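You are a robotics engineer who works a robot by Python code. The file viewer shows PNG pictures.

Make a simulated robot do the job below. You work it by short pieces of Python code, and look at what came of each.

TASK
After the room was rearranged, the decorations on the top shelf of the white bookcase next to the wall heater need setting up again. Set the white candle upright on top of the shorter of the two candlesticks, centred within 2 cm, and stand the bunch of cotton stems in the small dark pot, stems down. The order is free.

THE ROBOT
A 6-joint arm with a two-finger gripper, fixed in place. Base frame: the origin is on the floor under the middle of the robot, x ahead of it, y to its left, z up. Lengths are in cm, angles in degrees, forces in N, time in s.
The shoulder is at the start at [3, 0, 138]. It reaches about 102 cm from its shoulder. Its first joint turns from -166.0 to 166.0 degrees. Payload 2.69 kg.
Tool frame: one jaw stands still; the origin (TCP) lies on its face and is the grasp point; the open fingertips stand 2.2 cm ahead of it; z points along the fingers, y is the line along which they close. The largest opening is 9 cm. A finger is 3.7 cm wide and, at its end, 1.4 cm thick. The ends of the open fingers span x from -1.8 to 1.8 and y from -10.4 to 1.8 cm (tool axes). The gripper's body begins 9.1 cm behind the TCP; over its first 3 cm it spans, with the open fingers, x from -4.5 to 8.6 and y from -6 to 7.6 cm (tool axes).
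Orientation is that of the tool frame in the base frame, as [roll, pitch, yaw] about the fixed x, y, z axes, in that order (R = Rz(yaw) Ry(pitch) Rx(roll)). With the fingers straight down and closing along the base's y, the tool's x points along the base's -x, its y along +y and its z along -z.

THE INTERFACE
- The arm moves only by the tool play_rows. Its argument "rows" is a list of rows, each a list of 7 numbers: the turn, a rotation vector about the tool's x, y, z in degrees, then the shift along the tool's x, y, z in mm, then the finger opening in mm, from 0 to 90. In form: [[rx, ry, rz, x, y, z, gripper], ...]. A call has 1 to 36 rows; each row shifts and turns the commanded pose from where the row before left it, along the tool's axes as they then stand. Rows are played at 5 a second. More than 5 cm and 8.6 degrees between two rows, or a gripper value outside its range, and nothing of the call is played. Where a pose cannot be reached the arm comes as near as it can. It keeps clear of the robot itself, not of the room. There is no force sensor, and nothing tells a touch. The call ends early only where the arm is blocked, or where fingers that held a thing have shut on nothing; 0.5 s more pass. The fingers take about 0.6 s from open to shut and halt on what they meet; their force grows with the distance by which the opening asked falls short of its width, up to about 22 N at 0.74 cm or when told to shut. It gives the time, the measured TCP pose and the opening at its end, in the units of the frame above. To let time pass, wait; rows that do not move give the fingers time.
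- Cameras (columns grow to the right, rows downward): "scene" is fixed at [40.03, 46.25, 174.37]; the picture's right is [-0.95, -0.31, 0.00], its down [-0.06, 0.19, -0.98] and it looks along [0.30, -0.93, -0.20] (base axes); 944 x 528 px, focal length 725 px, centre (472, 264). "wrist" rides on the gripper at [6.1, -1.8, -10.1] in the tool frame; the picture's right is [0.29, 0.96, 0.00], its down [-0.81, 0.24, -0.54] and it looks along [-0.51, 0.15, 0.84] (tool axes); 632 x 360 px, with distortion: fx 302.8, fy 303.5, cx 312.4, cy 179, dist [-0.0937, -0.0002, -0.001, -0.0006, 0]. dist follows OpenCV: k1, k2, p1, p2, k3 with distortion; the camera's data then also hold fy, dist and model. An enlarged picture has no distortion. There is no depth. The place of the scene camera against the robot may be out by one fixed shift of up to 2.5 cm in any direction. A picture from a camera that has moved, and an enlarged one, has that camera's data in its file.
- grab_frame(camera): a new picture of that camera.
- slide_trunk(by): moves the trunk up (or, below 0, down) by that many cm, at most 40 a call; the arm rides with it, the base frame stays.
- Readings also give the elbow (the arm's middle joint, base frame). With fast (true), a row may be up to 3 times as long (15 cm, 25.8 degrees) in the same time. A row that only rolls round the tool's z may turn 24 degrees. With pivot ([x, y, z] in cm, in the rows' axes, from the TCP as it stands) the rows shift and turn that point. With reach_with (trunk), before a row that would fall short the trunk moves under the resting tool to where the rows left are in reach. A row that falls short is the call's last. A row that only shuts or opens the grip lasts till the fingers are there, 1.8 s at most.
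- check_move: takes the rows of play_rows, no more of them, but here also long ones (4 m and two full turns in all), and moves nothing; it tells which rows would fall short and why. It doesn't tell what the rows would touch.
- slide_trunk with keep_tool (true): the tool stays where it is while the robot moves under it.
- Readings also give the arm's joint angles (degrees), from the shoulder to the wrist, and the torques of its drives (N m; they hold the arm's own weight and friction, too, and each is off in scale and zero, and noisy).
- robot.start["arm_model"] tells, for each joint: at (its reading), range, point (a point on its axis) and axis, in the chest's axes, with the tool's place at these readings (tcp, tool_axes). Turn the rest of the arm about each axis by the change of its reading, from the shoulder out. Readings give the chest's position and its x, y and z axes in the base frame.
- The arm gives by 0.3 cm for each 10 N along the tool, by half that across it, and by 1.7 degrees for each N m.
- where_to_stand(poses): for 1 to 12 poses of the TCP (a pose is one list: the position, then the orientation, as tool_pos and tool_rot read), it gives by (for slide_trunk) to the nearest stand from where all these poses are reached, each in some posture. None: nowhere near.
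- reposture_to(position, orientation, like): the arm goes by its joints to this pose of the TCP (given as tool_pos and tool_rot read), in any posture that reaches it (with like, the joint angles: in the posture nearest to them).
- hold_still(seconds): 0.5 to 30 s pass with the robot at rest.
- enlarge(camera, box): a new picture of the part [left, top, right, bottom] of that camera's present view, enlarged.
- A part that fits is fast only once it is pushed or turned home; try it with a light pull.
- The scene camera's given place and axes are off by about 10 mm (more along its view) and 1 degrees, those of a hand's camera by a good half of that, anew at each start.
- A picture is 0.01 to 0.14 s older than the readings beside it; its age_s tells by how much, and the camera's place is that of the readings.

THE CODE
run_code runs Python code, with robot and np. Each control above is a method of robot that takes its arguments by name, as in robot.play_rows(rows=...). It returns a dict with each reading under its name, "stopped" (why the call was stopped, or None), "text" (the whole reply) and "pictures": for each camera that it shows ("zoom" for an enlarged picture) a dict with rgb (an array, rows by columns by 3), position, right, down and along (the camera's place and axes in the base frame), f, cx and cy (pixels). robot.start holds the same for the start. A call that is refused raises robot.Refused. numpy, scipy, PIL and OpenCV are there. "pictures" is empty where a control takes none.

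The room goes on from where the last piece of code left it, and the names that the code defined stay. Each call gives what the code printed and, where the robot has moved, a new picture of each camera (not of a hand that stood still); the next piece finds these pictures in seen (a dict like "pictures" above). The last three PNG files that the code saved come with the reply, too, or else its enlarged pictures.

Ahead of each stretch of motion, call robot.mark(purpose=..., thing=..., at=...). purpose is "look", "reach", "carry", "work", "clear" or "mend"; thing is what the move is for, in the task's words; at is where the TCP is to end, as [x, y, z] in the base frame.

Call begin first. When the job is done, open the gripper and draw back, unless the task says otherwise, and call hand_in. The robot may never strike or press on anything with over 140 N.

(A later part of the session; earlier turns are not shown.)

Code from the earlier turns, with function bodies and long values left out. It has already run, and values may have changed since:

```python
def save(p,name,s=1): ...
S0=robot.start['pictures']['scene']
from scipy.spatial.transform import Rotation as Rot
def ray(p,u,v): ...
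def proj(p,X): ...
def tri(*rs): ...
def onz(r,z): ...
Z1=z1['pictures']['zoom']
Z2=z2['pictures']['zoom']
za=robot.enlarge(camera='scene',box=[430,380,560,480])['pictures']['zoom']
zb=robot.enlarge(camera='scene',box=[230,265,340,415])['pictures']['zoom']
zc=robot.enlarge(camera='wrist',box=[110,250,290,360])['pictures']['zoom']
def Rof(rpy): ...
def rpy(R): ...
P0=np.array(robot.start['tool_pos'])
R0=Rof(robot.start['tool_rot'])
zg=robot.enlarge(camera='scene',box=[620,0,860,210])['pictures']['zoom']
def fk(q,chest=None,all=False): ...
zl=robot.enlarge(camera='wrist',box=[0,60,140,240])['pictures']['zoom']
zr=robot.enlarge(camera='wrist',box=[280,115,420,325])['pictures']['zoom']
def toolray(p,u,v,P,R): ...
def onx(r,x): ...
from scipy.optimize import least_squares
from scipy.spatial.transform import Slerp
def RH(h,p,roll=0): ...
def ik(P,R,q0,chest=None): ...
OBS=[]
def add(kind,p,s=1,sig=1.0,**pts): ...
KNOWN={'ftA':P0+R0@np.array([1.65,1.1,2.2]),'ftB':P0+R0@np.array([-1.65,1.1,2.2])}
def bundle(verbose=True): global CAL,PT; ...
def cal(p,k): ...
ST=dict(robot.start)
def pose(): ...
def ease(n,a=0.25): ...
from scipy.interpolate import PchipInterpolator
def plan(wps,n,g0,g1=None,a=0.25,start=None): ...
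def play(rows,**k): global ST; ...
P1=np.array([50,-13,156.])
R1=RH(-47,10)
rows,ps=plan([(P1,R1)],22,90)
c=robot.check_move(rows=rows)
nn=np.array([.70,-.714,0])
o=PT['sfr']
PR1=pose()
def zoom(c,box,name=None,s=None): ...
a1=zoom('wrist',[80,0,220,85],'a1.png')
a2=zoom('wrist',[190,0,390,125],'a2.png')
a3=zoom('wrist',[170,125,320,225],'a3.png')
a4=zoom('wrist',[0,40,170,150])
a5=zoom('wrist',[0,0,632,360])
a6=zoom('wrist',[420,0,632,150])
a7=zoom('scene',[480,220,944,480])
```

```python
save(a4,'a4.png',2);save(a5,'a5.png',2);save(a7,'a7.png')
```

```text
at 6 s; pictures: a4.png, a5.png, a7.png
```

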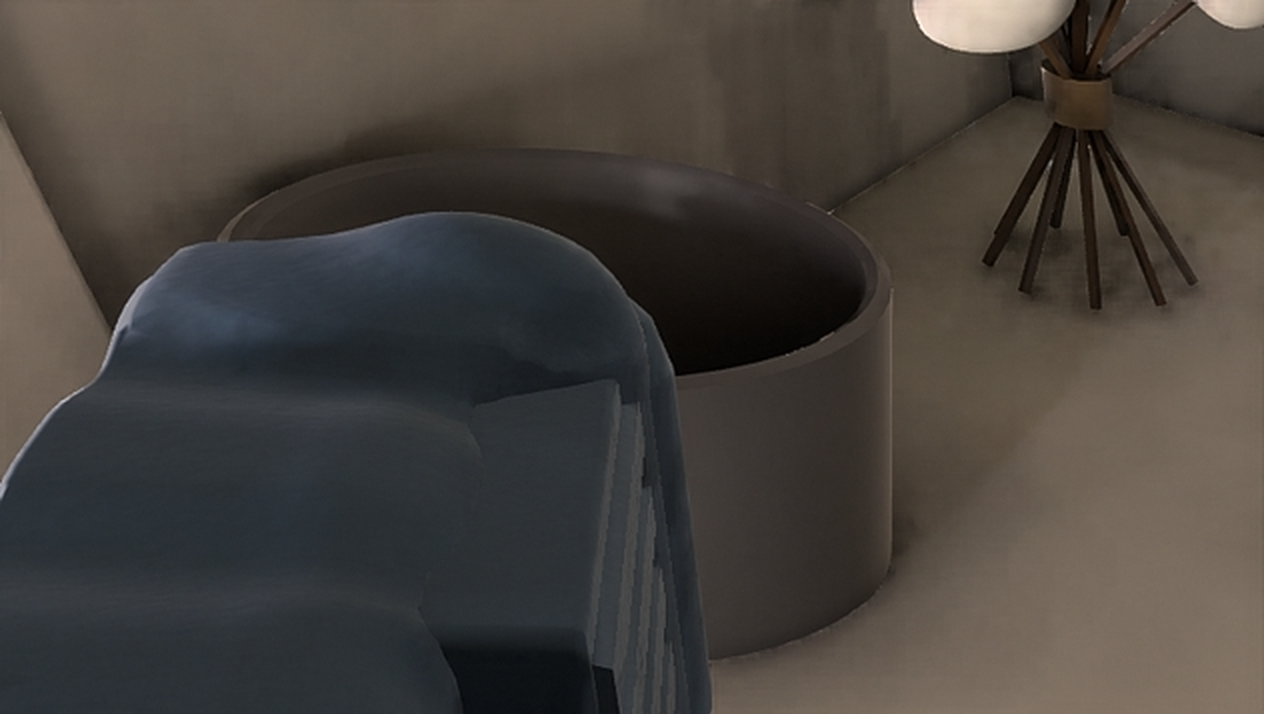

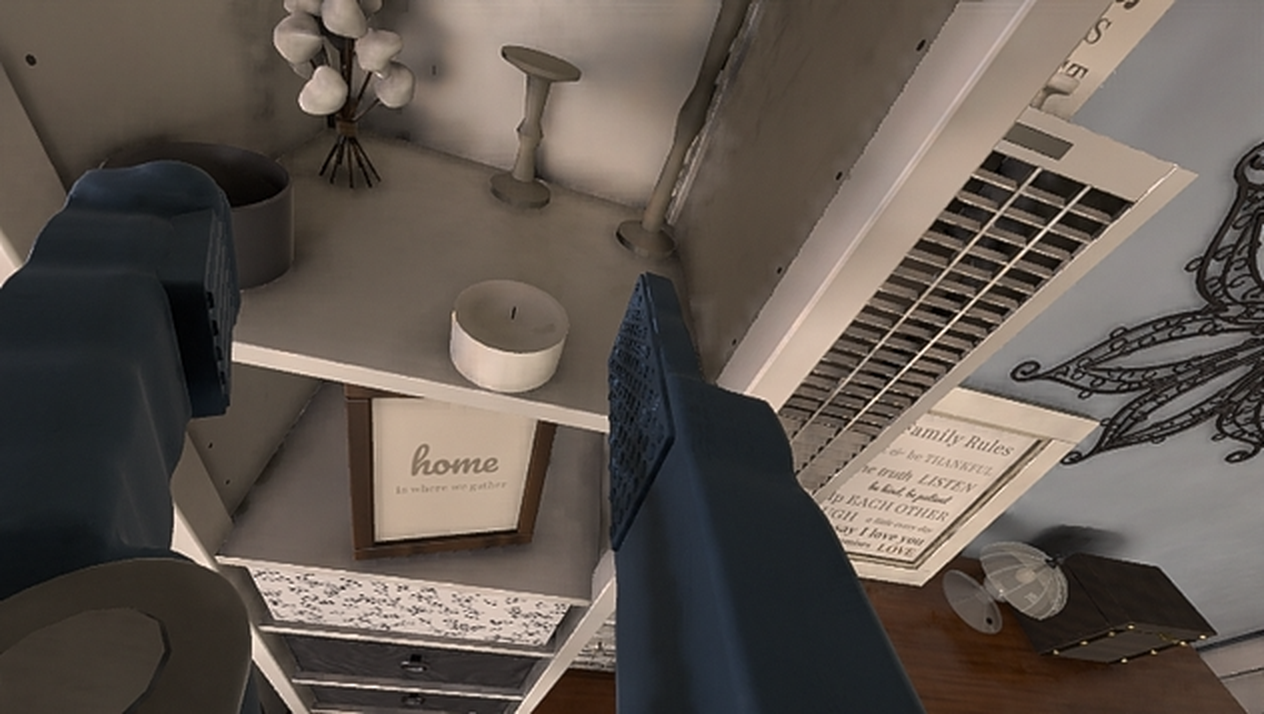

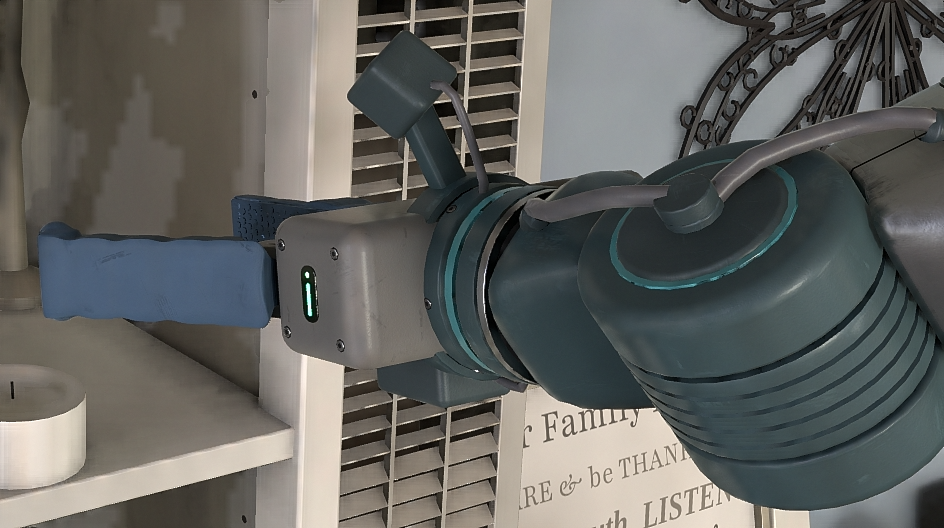

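```python
OBS.clear()
add('s',za,wickb=(421.5,191),wickt=(419,148))
add('s',zb,band=(425,389),knob=(788.5,217),stop=(781.5,45))
add('s',S0,sfr=(623.5,431.5))
add('w',zl,2,sfr=(879,86),wickb=(1028,473),wickt=(1019.5,484))
add('w',zc,1.5,band=(364.5,208))
add('w',Z2,sig=2,knob=(185,195))
add('s',zg,sig=3,ftA=(454,473),ftB=(333,471))
add('w',a3,2,sig=.6,wickb=(658.5,239),wickt=(668.5,187))
add('w',a1,2,sig=.6,band=(644,352))
add('w',a2,2,sig=.6,knob=(473.5,233))
add('w',a5,2,stop=(541.5,60))
add('w',a5,2,heat=(1198,175));add('s',S0,heat=(753,186.5))
add('w',a5,2,h1=(735,342),h2=(779,270),h3=(839,176),h4=(921,45))
b1=zoom('scene',[570,140,660,290],'b1.png')
KNOWN['ftC']=PR1[0]+PR1[1]@np.array([1.65,0.3,2.2]);add('s',a7,sig=3,ftC=(232,198))
bundle()
b2=zoom('wrist',[20,0,300,20],'b2.png')
save(a6,'a6.png',2)
```

```text
scene [-1.66 -0.44  0.32  0.2  -0.5   0.72] wrist [-0.22 -0.27  0.28  0.75  0.42  0.19] [0.18 0.15 0.35 0.25 0.25 0.32] cost 12.4
band [ 89.89 -22.44 145.26] [0.78 0.28 0.4 ] [0.5, 0.7, 0.2]
heat [ 36.28 -72.16 163.46] [0.64 4.3  0.45] [0.1, 0.1]
knob [ 84.08 -38.1  147.12] [0.8  0.61 0.44] [0.3, 1.0, 0.4]
sfr [ 49.94 -29.4  140.39] [0.23 0.37 0.45] [0.2, 0.3]
stop [ 83.95 -37.9  153.9 ] [0.8  0.67 0.35] [0.1, 0.1]
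wickb [ 63.45 -21.77 143.7 ] [0.36 0.24 0.39] [0.1, 0.3, 0.2]
wickt [ 63.51 -21.83 144.6 ] [0.36 0.25 0.37] [0.2, 0.4, 0.3]
at 6 s; pictures: b1.png, b2.png, a6.png
```

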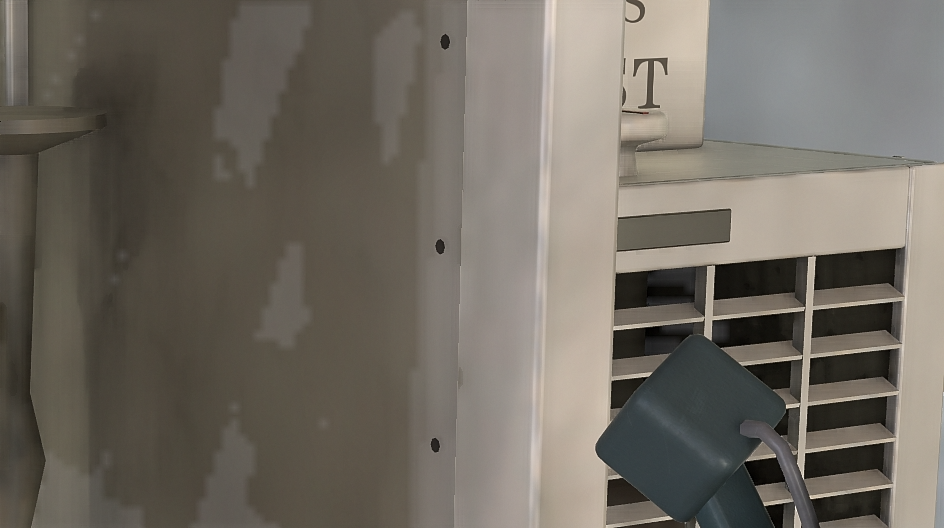

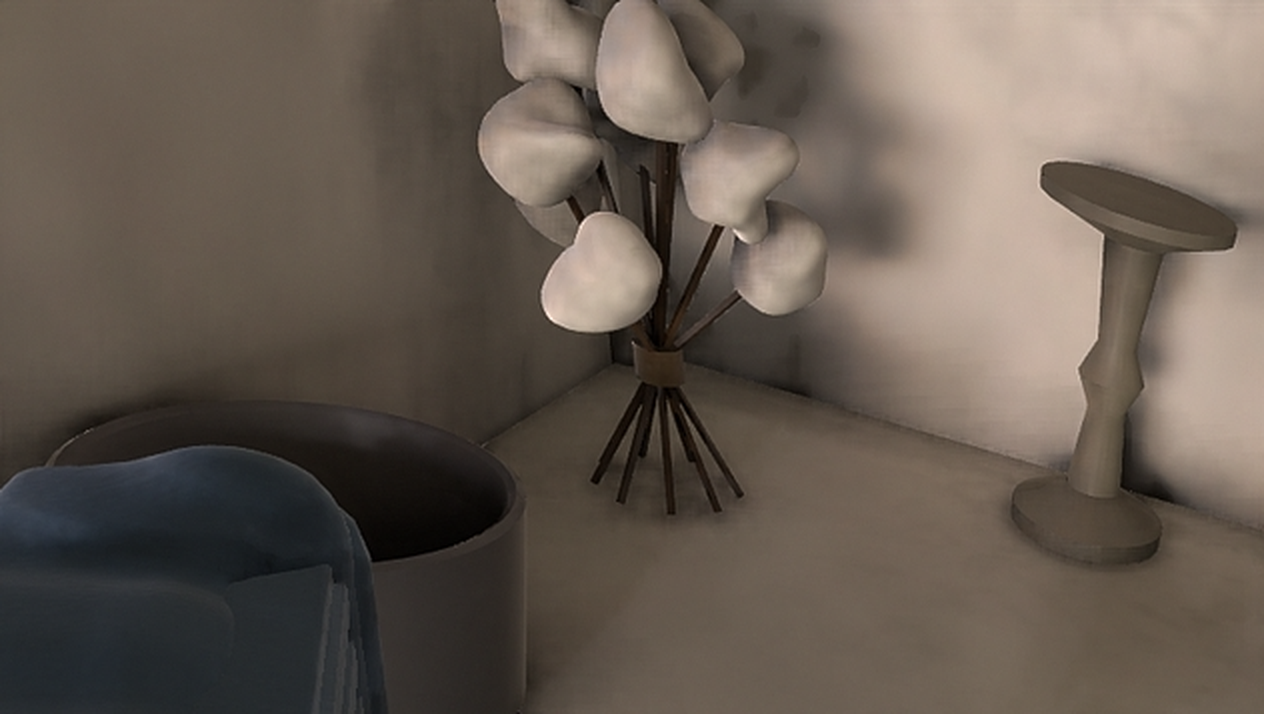

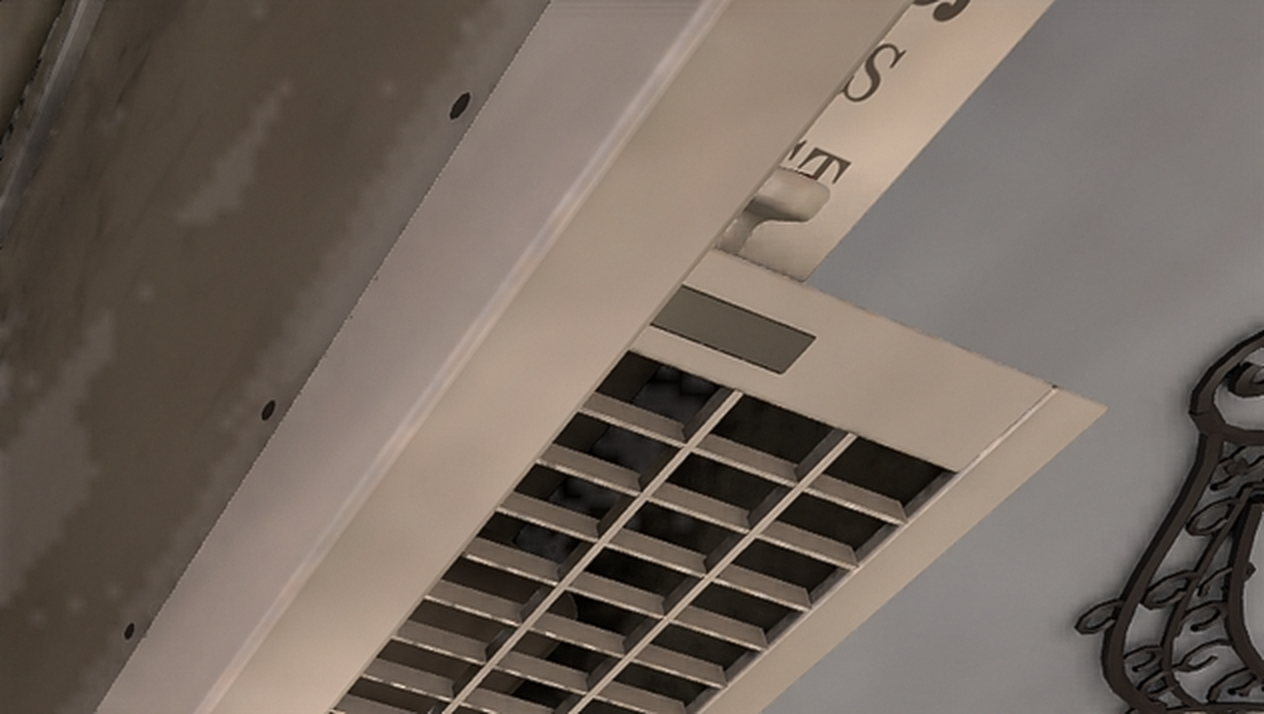

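```python
OBS[:]=[o for o in OBS if o[0] not in('h1','h2','h3','h4') and not(o[0]=='stop' and o[1]=='w')]
add('w',a6,2,sig=.6,h4=(460,106),h3=(268,410),lab=(816,337))
add('s',b1,h4=(440,246.5),h3=(435,445),lab=(731,209))
add('w',b2,2,sig=.6,stop=(1139,199))
# feet and pin holes seen in both wrist views
add('w',a5,2,hl=(31,60));add('w',zc,1.5,hl=(771,302.5))
bundle()
def circ(views,x0):
    rs=[ray(cal(p,k),u/s,v/s) for p,k,s,pts in views for u,v in pts]
    def f(x):
        out=[]
        for r in rs:
            th=np.linspace(0,2*np.pi,721);C=np.stack([x[0]+x[3]*np.cos(th),x[1]+x[3]*np.sin(th),x[2]+0*th],1)
            d=np.linalg.norm(np.cross(C-r[0],r[1]),axis=1).min()
            out.append(d*np.sign(np.linalg.norm(onz(r,x[2])[:2]-x[:2])-x[3]))
        return out
    s=least_squares(f,x0,diff_step=1e-4);return s.x.round(2),np.abs(s.fun).max().round(2)
ct=[(za,'s',1,[(232,177),(612,180),(420,101),(420,252),(300,236),(545,232),(300,121),(540,119)]),(a3,'w',2,[(384,203),(475,335),(613,393),(763,398),(873,350),(919,270),(600,61),(450,96),(820,125)])]
cb=[(za,'s',1,[(237,358),(611,355),(425,428),(300,408),(550,408)]),(a3,'w',2,[(368,390),(402,478),(515,556),(650,583),(778,558),(853,492)])]
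print('candle top',circ(ct,[63.5,-21.8,144,3.7]));print('candle bot',circ(cb,[63.5,-21.8,140.4,3.7]))
pr=[(Z1,'s',1,[(503,327),(430,300),(370,307),(350,375),(400,375),(470,357)]),(a4,'w',2,[(218,240),(300,180),(500,148),(700,168),(830,213),(892,290),(800,364),(700,387)]),(zc,'w',1.5,[(567,125),(600,78),(670,62),(750,88),(791,145),(770,190),(700,208),(610,185)])]
print('pot rim',circ(pr,[79,-10,147,5]))
pb=[(Z1,'s',1,[(492,445),(470,473),(400,491),(360,487)]),(a4,'w',2,[(890,565),(850,613),(780,644),(715,659)]),(zr,'w',2,[(270,421),(230,432),(320,434)])]
print('pot base',circ(pb,[79,-10,140.4,4]))
zs=140.3
print('feet',[onz(ray(cal(a1,'w'),u/2,v/2),zs).round(1) for u,v in [(524,573),(573,610),(666,631),(752,626),(794,598),(703,534),(613,525)]])
print('feet0',[onz(ray(cal(zc,'w'),u/1.5,v/1.5),zs).round(1) for u,v in [(456,143),(454,120),(427,98),(388,90),(357,99),(348,121)]])
B={'front low':[(457,307),(602,274),(398,258)],'right low':[(512,243),(780,258),(218,264)],'right mid':[(508,176),(736,176),(235,322)],'front top':[(447,123),(648,72),(273,397)],'left mid':[(375,218),(540,142),(375,366)],'left top':[(352,125),(552,30),(322,450)],'back top':[(410,100),(690,45),(203,438)]}
BO={}
for n,(s_,b_,c_) in B.items():
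    X,e=tri(ray(cal(zb,'s'),*s_),ray(cal(b2,'w'),b_[0]/2,b_[1]/2),ray(cal(zc,'w'),c_[0]/1.5,c_[1]/1.5));BO[n]=X
    d=X-PT['band'];print(n,X,e,'r',np.hypot(*d[:2]).round(1),'az',np.degrees(np.arctan2(d[1],d[0])).round())
```

```text
scene [-1.64 -0.49  0.29  0.15 -0.52  0.7 ] wrist [-0.23 -0.24  0.34  0.78  0.4   0.21] [0.18 0.14 0.25 0.23 0.23 0.32] cost 13.0
band [ 89.95 -22.47 145.21] [0.68 0.26 0.37] [0.5, 0.6, 0.3]
h3 [ 53.13 -34.09 157.84] [0.33 1.12 0.31] [0.1, 0.1]
h4 [ 53.12 -34.18 164.21] [0.28 0.81 0.22] [0.1, 0.1]
heat [ 36.3 -72.4 163.4] [0.57 3.29 0.41] [0.2, 0.1]
hl [ 81.81  -5.27 151.74] [0.83 0.18 0.4 ] [0.2, 0.3]
knob [ 84.14 -38.13 147.07] [0.67 0.51 0.39] [0.2, 1.0, 0.4]
lab [ 45.36 -63.06 162.29] [0.34 3.17 0.35] [0.0, 0.1]
sfr [ 49.95 -29.41 140.36] [0.21 0.3  0.38] [0.2, 0.3]
stop [ 83.98 -37.9  153.82] [0.67 0.53 0.31] [0.4, 0.3]
wickb [ 63.47 -21.78 143.67] [0.31 0.21 0.34] [0.1, 0.2, 0.1]
wickt [ 63.53 -21.84 144.56] [0.31 0.21 0.33] [0.2, 0.3, 0.2]
candle top (array([ 63.49, -21.79, 144.03,   3.76]), np.float64(0.05))
candle bot (array([ 63.47, -21.78, 140.46,   3.79]), np.float64(0.03))
pot rim (array([ 79.92, -10.11, 146.58,   4.5 ]), np.float64(0.2))
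pot base (array([ 79.84, -10.13, 140.55,   3.72]), np.float64(0.05))
feet [array([ 91.1, -20.2, 140.3]), array([ 89.5, -20.5, 140.3]), array([ 88.4, -21.8, 140.3]), array([ 88.3, -23.5, 140.3]), array([ 89.3, -24.8, 140.3]), array([ 92.4, -24.3, 140.3]), array([ 93. , -22.7, 140.3])]
feet0 [array([ 91.3, -20.2, 140.3]), array([ 89.6, -20.5, 140.3]), array([ 88.4, -21.8, 140.3]), array([ 88.4, -23.5, 140.3]), array([ 89.4, -24.9, 140.3]), array([ 91.1, -25.2, 140.3])]
front low [ 86.69 -19.77 149.28] [0.1, 0.01, 0.1] r 4.2 az 140.0
right low [ 89.   -26.58 149.25] [0.2, 0.11, 0.18] r 4.2 az -103.0
right mid [ 87.66 -24.54 152.18] [0.12, 0.14, 0.19] r 3.1 az -138.0
front top [ 88.22 -22.22 154.5 ] [0.04, 0.04, 0.07] r 1.8 az 172.0
left mid [ 89.26 -19.39 152.1 ] [0.13, 0.11, 0.21] r 3.2 az 103.0
left top [ 90.52 -20.36 154.78] [0.09, 0.17, 0.25] r 2.2 az 75.0
back top [ 91.28 -24.67 154.67] [0.22, 0.1, 0.16] r 2.6 az -59.0
at 6 s; pictures: none, as the robot has not moved
```

```python
for n,z,u,v,s in [('fix tip+',zr,570,46,1.55),('fix tip-',zr,497,238,-1.55),('fix rear+',zr,632,402,1.55),('fix rear-',zr,508,655,-1.55),('mov tip+',zl,578,160,1.4),('mov tip-',zl,622,420,-1.4),('mov rear+',zl,556,330,1.4),('mov rear-',zl,602,618,-1.4)]:
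    print(n,onx(toolray(cal(z,'w'),u/2,v/2,P0,R0),s))
CAN=np.array([63.48,-21.78,143.2]);RG=RH(-46,8)
PG=CAN+4.3*RG[:,1]+0.2*RG[:,2]
fw=np.array([np.cos(np.radians(-46)),np.sin(np.radians(-46)),0])
rows,ps=plan([(PG-7*fw+[0,0,3.5],RG),(PG,RG)],14,90,a=.4)
print(PG,robot.check_move(rows=rows)['text'])
robot.mark(purpose='reach',thing='white candle',at=PG.tolist())
r=play(rows)
```

```text
fix tip+ [1.55 0.29 2.85]
fix tip- [-1.55  0.2   2.69]
fix rear+ [ 1.55  0.31 -4.05]
fix rear- [-1.55  0.29 -4.1 ]
mov tip+ [ 1.4  -9.23 -0.02]
mov tip- [-1.4  -9.15 -0.07]
mov rear+ [ 1.4  -7.53 -2.78]
mov rear- [-1.4  -7.57 -2.78]
[ 60.52441846 -24.90949884 143.17216538] every row is in reach
clock: 9.6
tool_pos: [60.56, -25.1, 143.26]
tool_rot: [177.7, -81.9, -44.1]
finger_gap: 9.01
joint angles: [11.0, 18.8, 0.0, 125.9, -135.3, 54.5, -24.5]
joint torques: [-1.48, -20.23, -0.29, -8.47, -0.48, 1.62, 0.07]
elbow: [19.47, -3.15, 174.95]
joints allow a turn about the tool's z of: [190.0, -140.0]
trunk travel left (down, up): [-44.8, 9.2]
chest position: [0.44, -0.06, 137.82]
chest axes: [[1.0, 0.0, -0.0025], [0.0, 1.0, 0.0006], [0.0025, -0.0006, 1.0]]
at 10 s; pictures: scene, wrist
```

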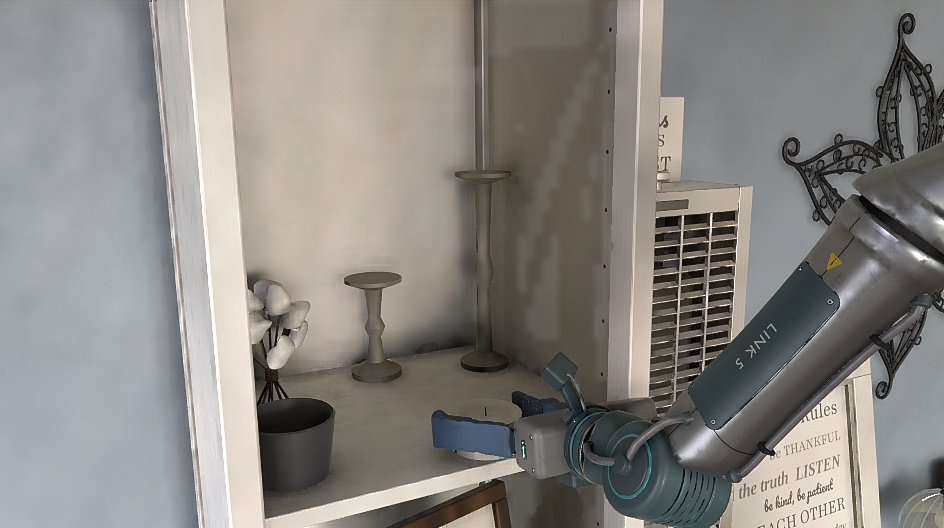

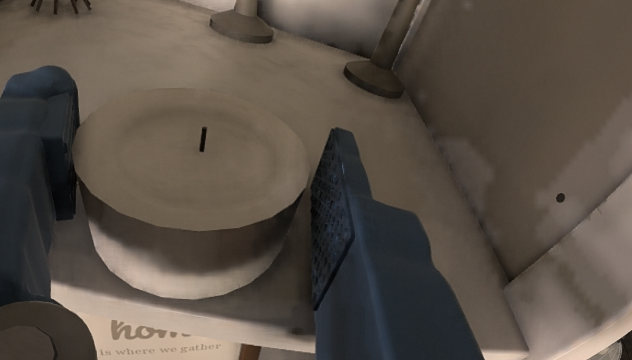

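```python
W2=seen['wrist'];PR2=pose()
c1=zoom('wrist',[40,70,370,310],'c1.png')
c2=zoom('wrist',[0,0,420,10],'c2.png')
c3=zoom('scene',[420,370,580,480],'c3.png')
print(2*proj(cal(c1,'w'),[PT['wickb'],PT['wickt']]),2*proj(cal(c2,'w'),[PT['band'],PT['knob'],PT['stop']]),proj(cal(c3,'s'),PT['wickt']))
```

```text
[[653.87610145 273.54220396]
 [659.91697326 213.8713556 ]] [[ 231.69480661  -44.28774092]
 [ 828.28841593   56.0391531 ]
 [ 861.15578169 -201.22998594]] [[399.97074711 181.5508392 ]]
at 10 s; pictures: c1.png, c2.png, c3.png
```

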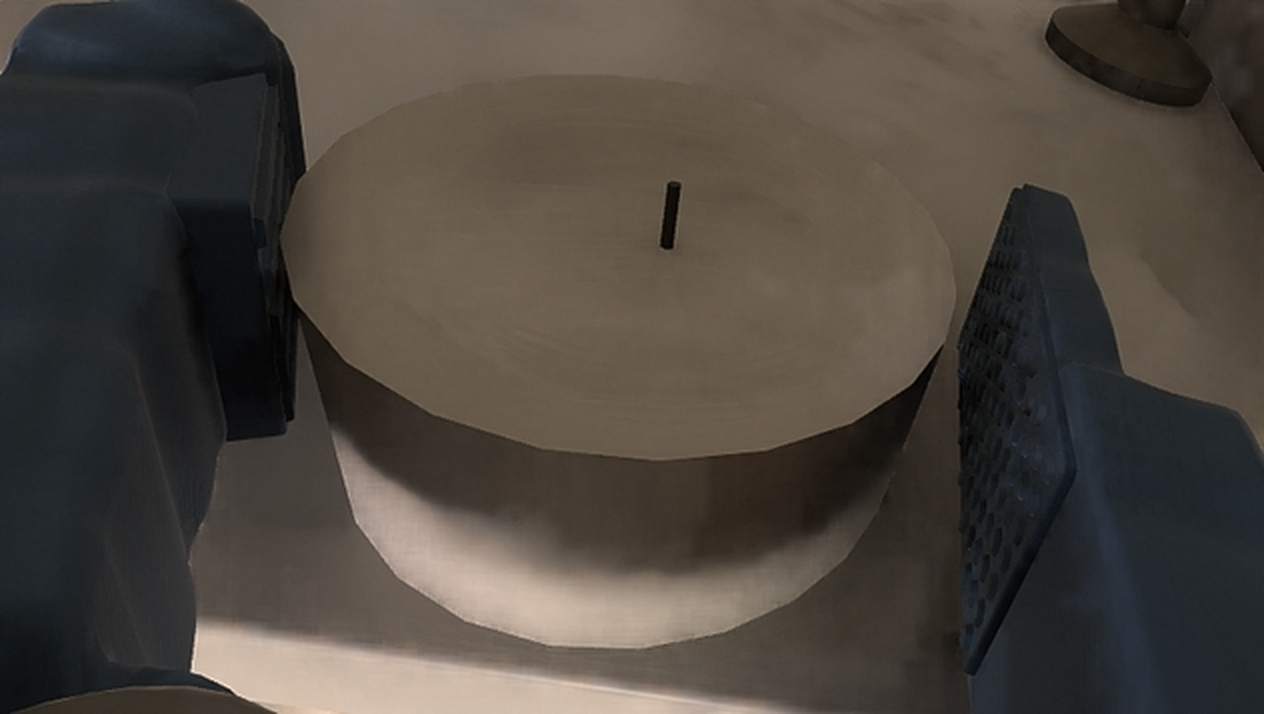

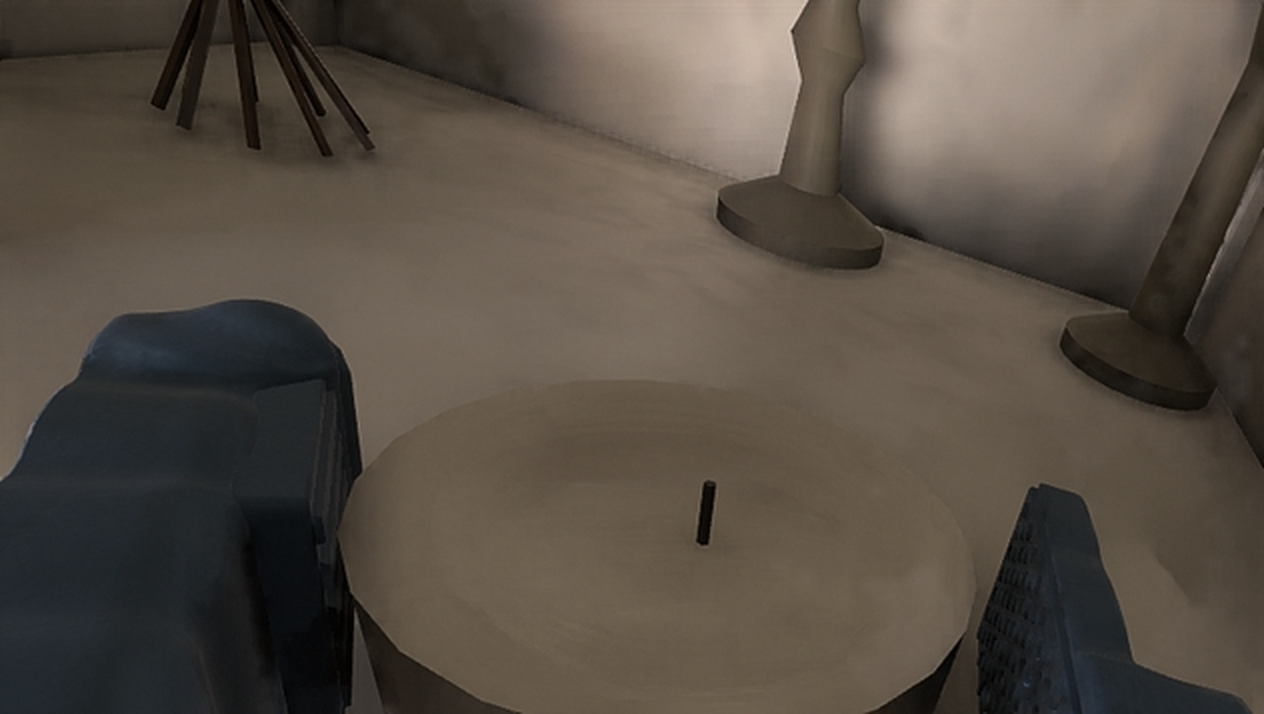

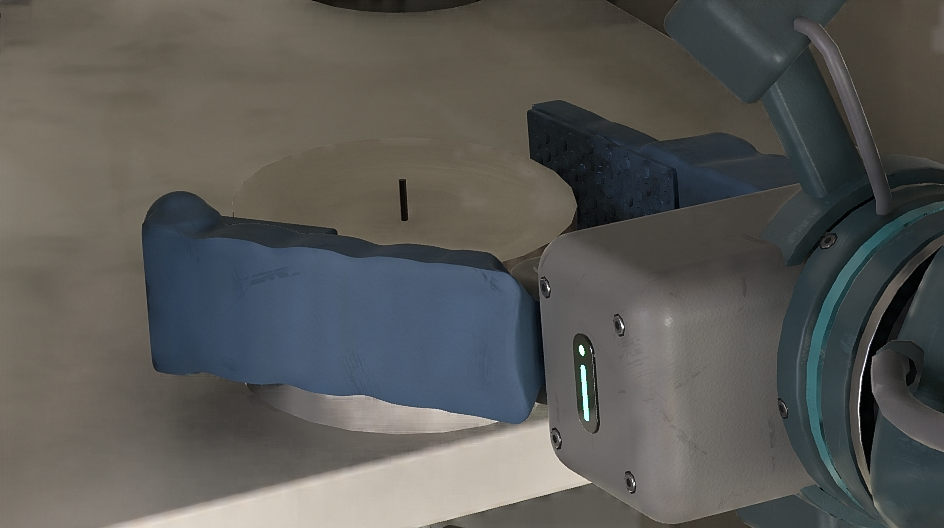

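```python
add('w',c1,2,sig=.6,wickb=(667,247),wickt=(674,184))
add('w',c2,2,sig=.6,knob=(828,46),f1=(158,107),f2=(184,127),f3=(253,148),f4=(327,155),f5=(369,149))
add('w',a1,2,sig=.6,f1=(524,573),f2=(573,610),f3=(666,631),f4=(752,626),f5=(794,598))
add('w',zc,1.5,sig=.6,f1=(456,143),f2=(454,120),f3=(427,98),f4=(388,90),f5=(357,99))
KNOWN['ftD']=PR2[0]+PR2[1]@np.array([1.6,0.3,2.2]);add('s',c3,sig=2,ftD=(531,107))
def bundle(verbose=True):
    global CAL,PT,NU
    names=sorted({o[0] for o in OBS}-set(KNOWN))
    names=[n for n in names if sum(o[0]==n for o in OBS)>1]
    keys=sorted({tuple(o[2]) for o in OBS if o[1]=='w'});nk=len(keys);b=12+6*nk
    x0=np.r_[np.zeros(b),np.concatenate([tri(*[(o[2],o[3]@o[4]) for o in OBS if o[0]==n])[0] for n in names])]
    use=[o for o in OBS if o[0] in names or o[0] in KNOWN]
    def f(x):
        pts=dict(KNOWN);pts.update({n:x[b+3*i:b+3+3*i] for i,n in enumerate(names)})
        r=[];T={k:x[6:12]+x[12+6*i:18+6*i] for i,k in enumerate(keys)};T['s']=x[:6]
        Rs={k:Rot.from_rotvec(np.radians(v[3:])).as_matrix() for k,v in T.items()}
        for n,k,o,C,d,sg in use:
            kk='s' if k=='s' else tuple(o)
            c=Rs[kk].T@(C.T@(pts[n]-o)-T[kk][:3]);r+=list((c/np.linalg.norm(c)-d/np.linalg.norm(d))/sg)
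        Rw=Rot.from_rotvec(np.radians(x[9:12])).as_matrix()
        for X,o,C,d,sg in TOOLOBS:
            c=Rw.T@(C.T@(X-o)-x[6:9]);r+=list((c/np.linalg.norm(c)-d)/sg)
        return np.r_[r,x[0:3]/1.6,x[3:6]/0.8,x[6:9]/np.array([.4,.4,.6]),x[9:12]/0.5,x[12:b]/np.tile([.08]*3+[.2]*3,nk)]
    s=least_squares(f,x0);x=s.x
    sd=np.sqrt(np.diag(np.linalg.inv(s.jac.T@s.jac)))
    CAL={'s':x[0:6],'w':x[6:12]};PT={n:x[b+3*i:b+3+3*i] for i,n in enumerate(names)}
    NU={k:x[12+6*i:18+6*i] for i,k in enumerate(keys)}
    if verbose:
        print('scene',x[:6].round(2),'wrist',x[6:12].round(2),sd[6:12].round(2),'cost',round(2*s.cost,1))
        for k in NU: print(NU[k].round(2))
        for i,n in enumerate(names): print(n,PT[n].round(2),sd[b+3*i:b+3+3*i].round(2),[round(float(np.linalg.norm(s.fun[3*j:3*j+3])),1) for j,o in enumerate(use) if o[0]==n])
def cal(p,k):
    C=np.stack([p['right'],p['down'],p['along']],1);q=dict(p)
    T=CAL[k]+(NU.get(tuple(np.array(p['position'],float)),0) if k=='w' else 0)
    q['position']=np.array(p['position'])+C@T[:3]
    q['right'],q['down'],q['along']=(C@Rot.from_rotvec(np.radians(T[3:])).as_matrix()).T
    return q
TOOLOBS=[]
for t,(u,v) in [((1.55,.15,2.2),(570,46)),((-1.55,.15,2.2),(497,238))]:
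    o,d=ray(zr,u/2,v/2);C=np.stack([zr['right'],zr['down'],zr['along']],1);TOOLOBS.append((P0+R0@np.array(t),o,C,C.T@d,0.015))
bundle()
ct.append((c1,'w',2,[(280,240),(295,300),(345,360),(430,413),(540,448),(660,460),(770,449),(860,422),(955,295),(560,75),(400,104)])) 
cb.append((c1,'w',2,[(357,520),(398,577),(465,620),(550,645),(640,648),(722,633),(792,604),(845,560)]))
a=circ(ct,[63.5,-21.8,144,3.7]);b=circ(cb,[63.5,-21.8,140.4,3.7]);print(a,b)
P,R=pose();print('in tool',R.T@(a[0][:3]-P),R.T@(b[0][:3]-P))
for n,z,u,v,s in [('fix tip+',zr,570,46,1.55),('fix rear+',zr,632,402,1.55),('mov tip+',zl,578,160,1.4),('mov rear+',zl,556,330,1.4)]:
    print(n,onx(toolray(cal(z,'w'),u/2,v/2,P0,R0),s))
```

```text
scene [-1.66 -0.17  0.25  0.45 -0.5   0.63] wrist [-0.45  0.07  0.23  1.11  0.75  0.13] [0.11 0.11 0.24 0.23 0.19 0.36] cost 18.5
[-0.01 -0.01  0.    0.07  0.01 -0.03]
[ 0.02 -0.06  0.01  0.15 -0.02 -0.06]
[-0.04  0.07 -0.   -0.03  0.11  0.1 ]
band [ 89.75 -22.29 145.38] [0.37 0.26 0.23] [0.3, 0.4, 0.5]
f1 [ 90.16 -19.84 140.9 ] [0.46 0.22 0.27] [0.1, 0.1, 0.0]
f2 [ 88.54 -20.11 140.91] [0.44 0.21 0.27] [0.2, 0.3, 0.4]
f3 [ 87.4  -21.37 140.9 ] [0.43 0.21 0.26] [0.2, 0.3, 0.1]
f4 [ 87.35 -23.05 140.92] [0.44 0.22 0.27] [0.2, 0.1, 0.4]
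f5 [ 88.37 -24.37 140.91] [0.46 0.24 0.27] [0.3, 0.2, 0.4]
h3 [ 53.11 -34.01 157.96] [0.28 1.06 0.26] [0.0, 0.0]
h4 [ 53.07 -33.99 164.36] [0.24 0.74 0.18] [0.1, 0.3]
heat [ 36.36 -70.84 163.87] [0.52 2.99 0.39] [0.0, 0.0]
hl [ 81.8   -5.13 151.65] [0.77 0.22 0.38] [0.2, 0.2]
knob [ 84.01 -37.93 147.32] [0.37 0.35 0.22] [0.3, 0.3, 0.3, 0.3]
lab [ 45.28 -61.41 162.74] [0.31 2.82 0.31] [0.0, 0.0]
sfr [ 49.93 -29.38 140.51] [0.16 0.28 0.24] [0.1, 0.1]
stop [ 83.84 -37.65 154.08] [0.41 0.42 0.21] [0.1, 0.1]
wickb [ 63.41 -21.7  143.77] [0.18 0.17 0.19] [0.2, 0.3, 0.4, 0.2]
wickt [ 63.47 -21.76 144.69] [0.18 0.17 0.18] [0.2, 0.4, 0.6, 0.3]
(array([ 63.4 , -21.67, 144.17,   3.76]), np.float64(0.05)) (array([ 63.41, -21.71, 140.58,   3.8 ]), np.float64(0.03))
in tool [ 0.85195804 -4.41703655 -0.6500428 ] [-2.69729284 -4.41697955 -0.10910088]
fix tip+ [1.55 0.11 2.23]
fix rear+ [ 1.55  0.08 -4.51]
mov tip+ [ 1.4  -9.03 -0.65]
mov rear+ [ 1.4  -7.39 -3.31]
at 10 s; pictures: none, as the robot has not moved
```

```python
P,R=pose()
robot.mark(purpose='reach',thing='white candle',at=(P-0.55*R[:,1]).tolist())
r=play([[0,0,0,0,-3,0,86],[0,0,0,0,-2.5,0,82],[0,0,0,0,0,0,76],[0,0,0,0,0,0,55]])
```

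```text
clock: 11.2
tool_pos: [60.96, -24.73, 143.36]
tool_rot: [178.0, -81.9, -44.0]
finger_gap: 8.02
joint angles: [10.5, 19.1, 0.0, 125.3, -134.9, 54.4, -24.8]
joint torques: [-0.64, -19.64, 0.06, -8.11, -0.56, 1.09, 0.04]
elbow: [19.82, -3.18, 175.28]
joints allow a turn about the tool's z of: [190.0, -140.0]
trunk travel left (down, up): [-44.8, 9.2]
chest position: [0.42, -0.05, 137.82]
chest axes: [[1.0, 0.0, -0.0024], [0.0, 1.0, 0.0005], [0.0024, -0.0005, 1.0]]
at 11 s; pictures: scene, wrist
```

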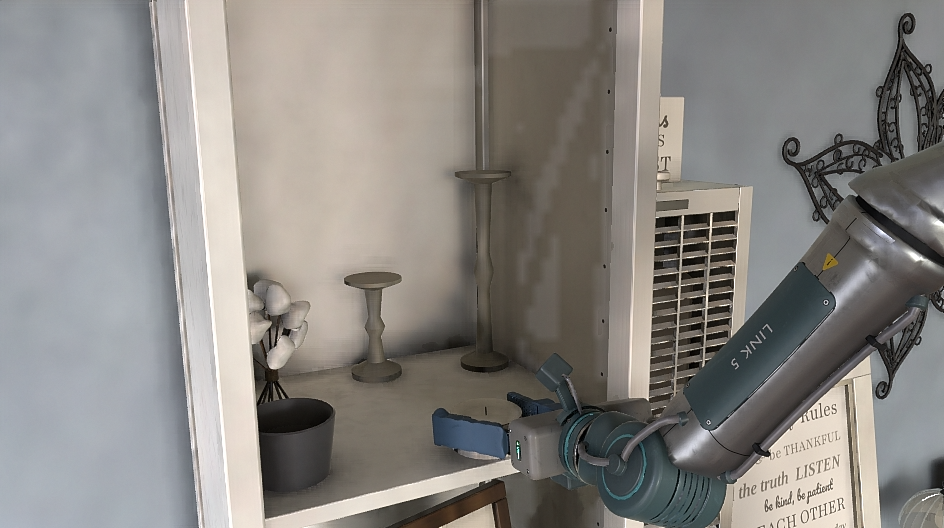

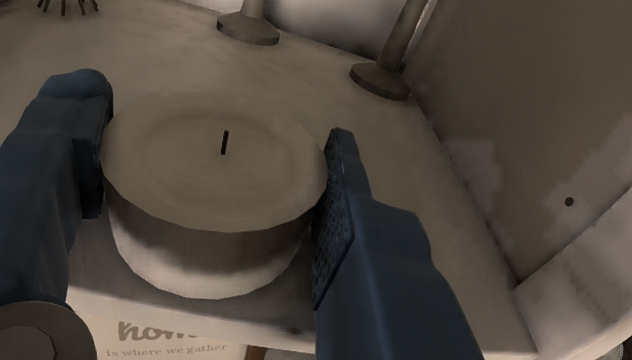

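```python
W3=seen['wrist'];PR3=pose();d0=zoom('wrist',[40,70,370,310])
P,R=pose();CB=R.T@(np.array([63.41,-21.71,140.58])-P);RG3=R.copy();print(CB)
TOP=np.array([83.92,-37.8,154.08])
PP=TOP-RG3@CB;print(PP)
wps=[(P+[0,0,4]+0.04*(PP-P)*[1,1,0],R),(np.r_[(P+0.5*(PP-P))[:2],PP[2]+1.6],R),(np.r_[(P+0.8*(PP-P))[:2],PP[2]+2.6],R),(PP+[0,0,1.8],R)]
rows,ps=plan(wps,20,55,a=.35)
print(robot.check_move(rows=rows)['text'])
q=np.array(ST['joint angles'])
for p_,r_ in ps[::3]+ps[-1:]:
    q,e=ik(p_,r_,q,ST['chest position']);J=fk(q,ST['chest position'],True)[2]
    seg=J[3]+np.linspace(0,1,50)[:,None]*(J[5]-J[3])
    print(p_.round(1),q.round(),np.linalg.norm(seg[:,:2]-PT['sfr'][:2],axis=1).min().round(1))
```

```text
[-2.79953613 -3.87403792 -0.0756815 ]
[ 81.47 -40.82 156.86]
every row is in reach
[ 61.  -24.8 143.6] [  11.   19.    0.  125. -135.   54.  -25.] 22.2
[ 61.7 -25.3 147.1] [  11.   16.    0.  122. -132.   50.  -30.] 21.5
[ 64.3 -27.4 152.4] [  13.   15.    0.  114. -127.   43.  -39.] 19.1
[ 68.7 -30.8 157.1] [  16.   18.    0.  101. -120.   35.  -50.] 15.7
[ 73.5 -34.6 159. ] [  18.   25.    0.   87. -114.   30.  -59.] 13.4
[ 78.5 -38.5 159.4] [  20.   34.    0.   73. -105.   27.  -70.] 11.5
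[ 81.3 -40.7 158.7] [ 21.  39.   0.  64. -99.  25. -77.] 10.7
[ 81.5 -40.8 158.7] [ 21.  40.   0.  63. -99.  25. -77.] 10.6
at 11 s; pictures: scene, wrist, 032_zoom.png
```

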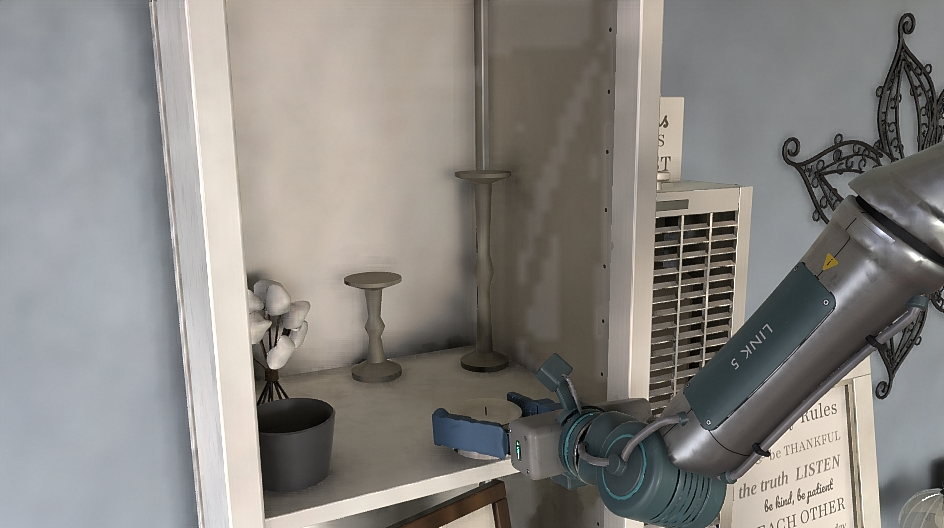

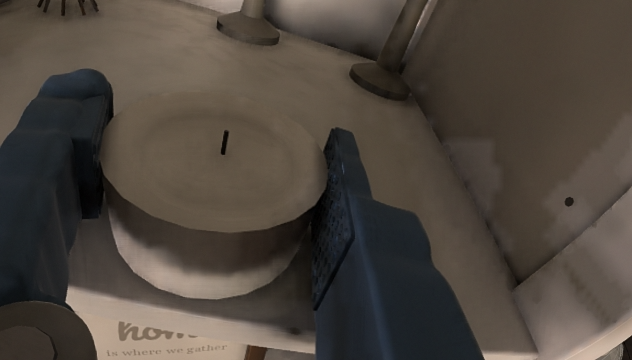

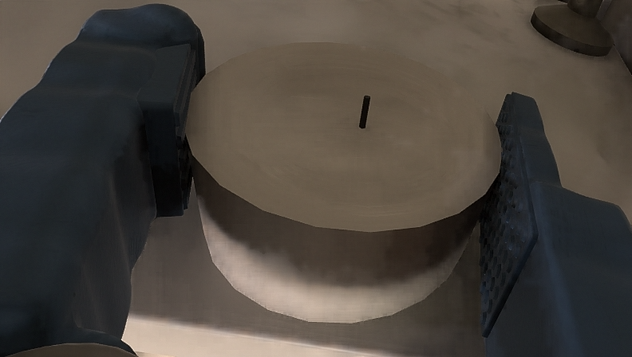

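```python
robot.mark(purpose='carry',thing='white candle',at=PP.tolist())
r=play(rows)
e1=zoom('scene',[290,210,470,320],'e1.png')
e2=zoom('wrist',[40,70,370,310],'e2.png')
e3=zoom('wrist',[60,240,360,360],'e3.png')
```

```text
clock: 13.2
tool_pos: [65.77, -28.44, 154.31]
tool_rot: [179.8, -81.9, -46.0]
finger_gap: 5.54
joint angles: [13.7, 15.1, 0.0, 109.9, -124.6, 40.2, -42.8]
joint torques: [-0.49, -21.51, -0.22, -10.67, -0.72, 1.37, 0.1]
elbow: [17.0, -3.22, 175.92]
joints allow a turn about the tool's z of: [210.0, -130.0]
trunk travel left (down, up): [-44.8, 9.2]
chest position: [0.49, -0.11, 137.83]
chest axes: [[1.0, 0.0, -0.0029], [0.0, 1.0, 0.0009], [0.0029, -0.0009, 1.0]]
stopped in row 9: the held thing left the tool; the commanded pose is now the measured one
at 13 s; pictures: scene, wrist, e1.png, e2.png, e3.png
```

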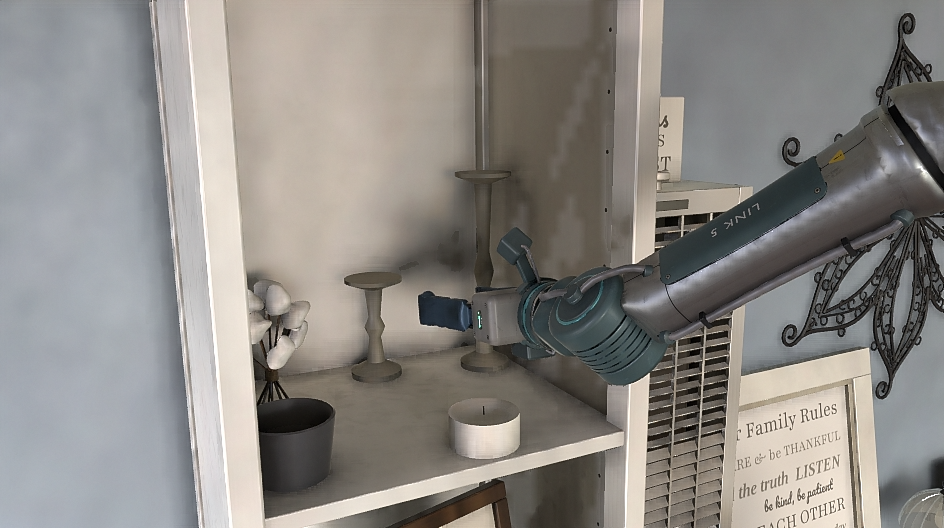

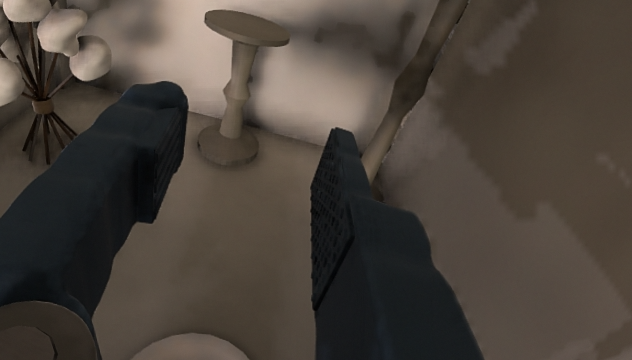

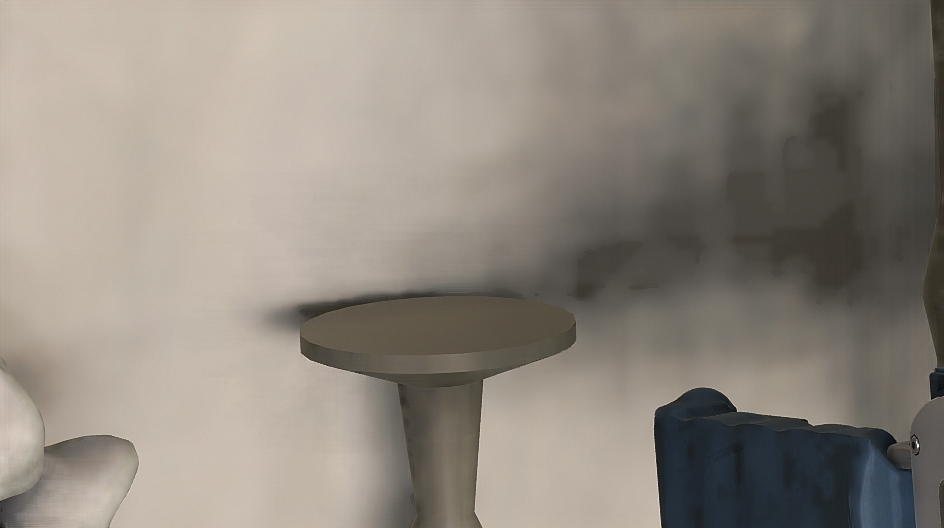

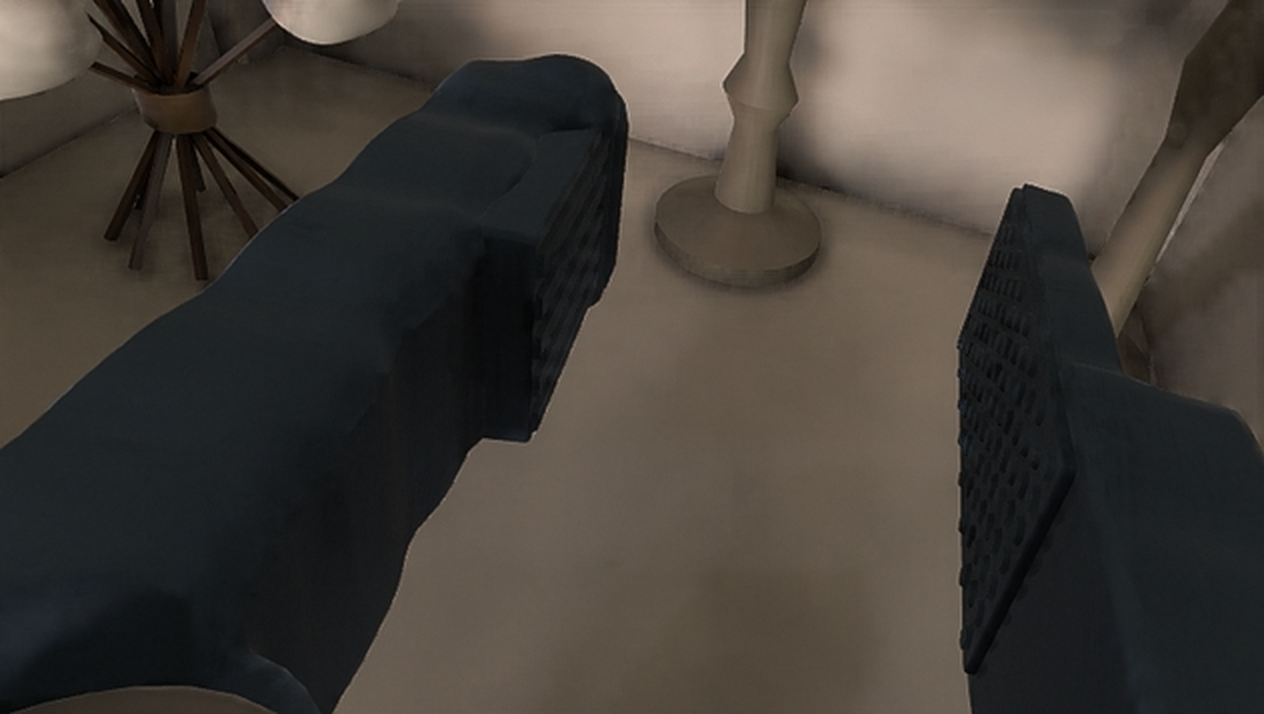

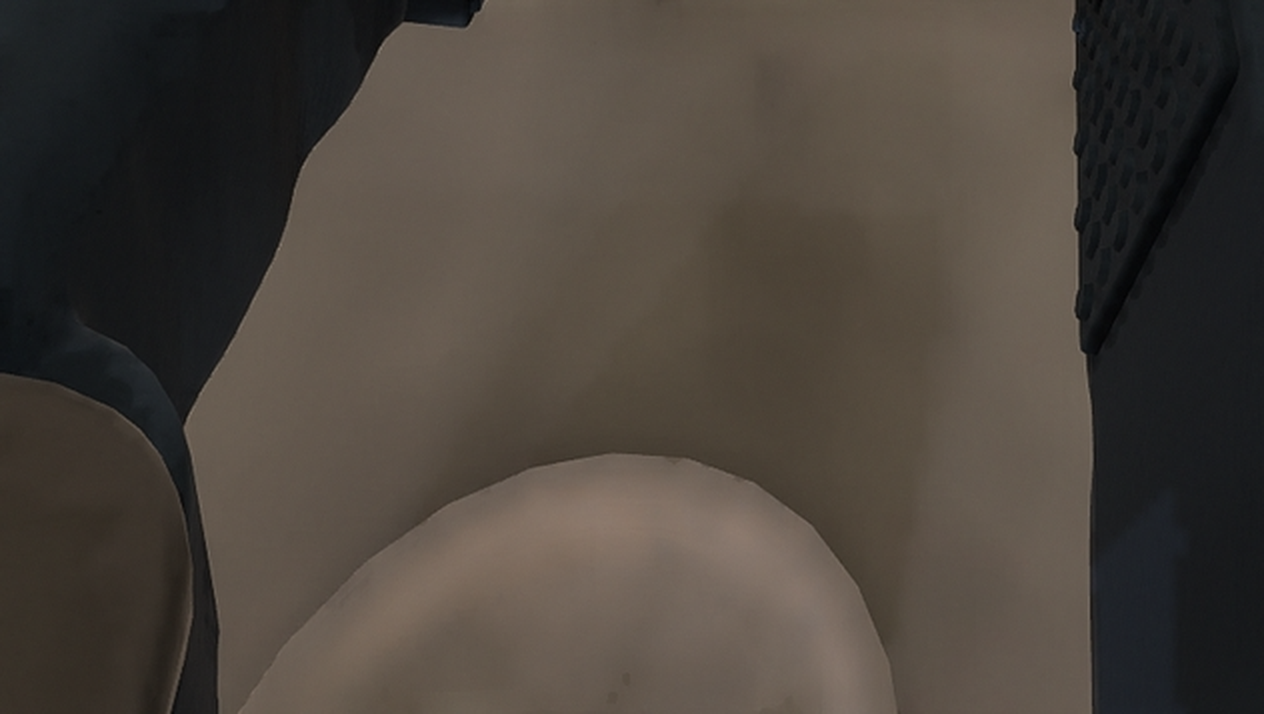

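```python
W4=seen['wrist'];PR4=pose()
def bright(p,g=0.6): return (255*(p['rgb']/255.)**g).astype(np.uint8)
save(bright(d0),'d0.png',2)
g1=zoom('scene',[430,380,560,480],'g1.png')
g2=zoom('wrist',[90,70,230,235]);save(bright(g2,.5),'g2.png',2)
g3=zoom('wrist',[0,0,130,170]);g4=zoom('wrist',[170,0,320,175]);g5=zoom('wrist',[0,0,632,360]);g6=zoom('wrist',[0,340,400,360]);g7=zoom('wrist',[0,0,300,10])
```

```text
at 13 s; pictures: d0.png, g1.png, g2.png
```

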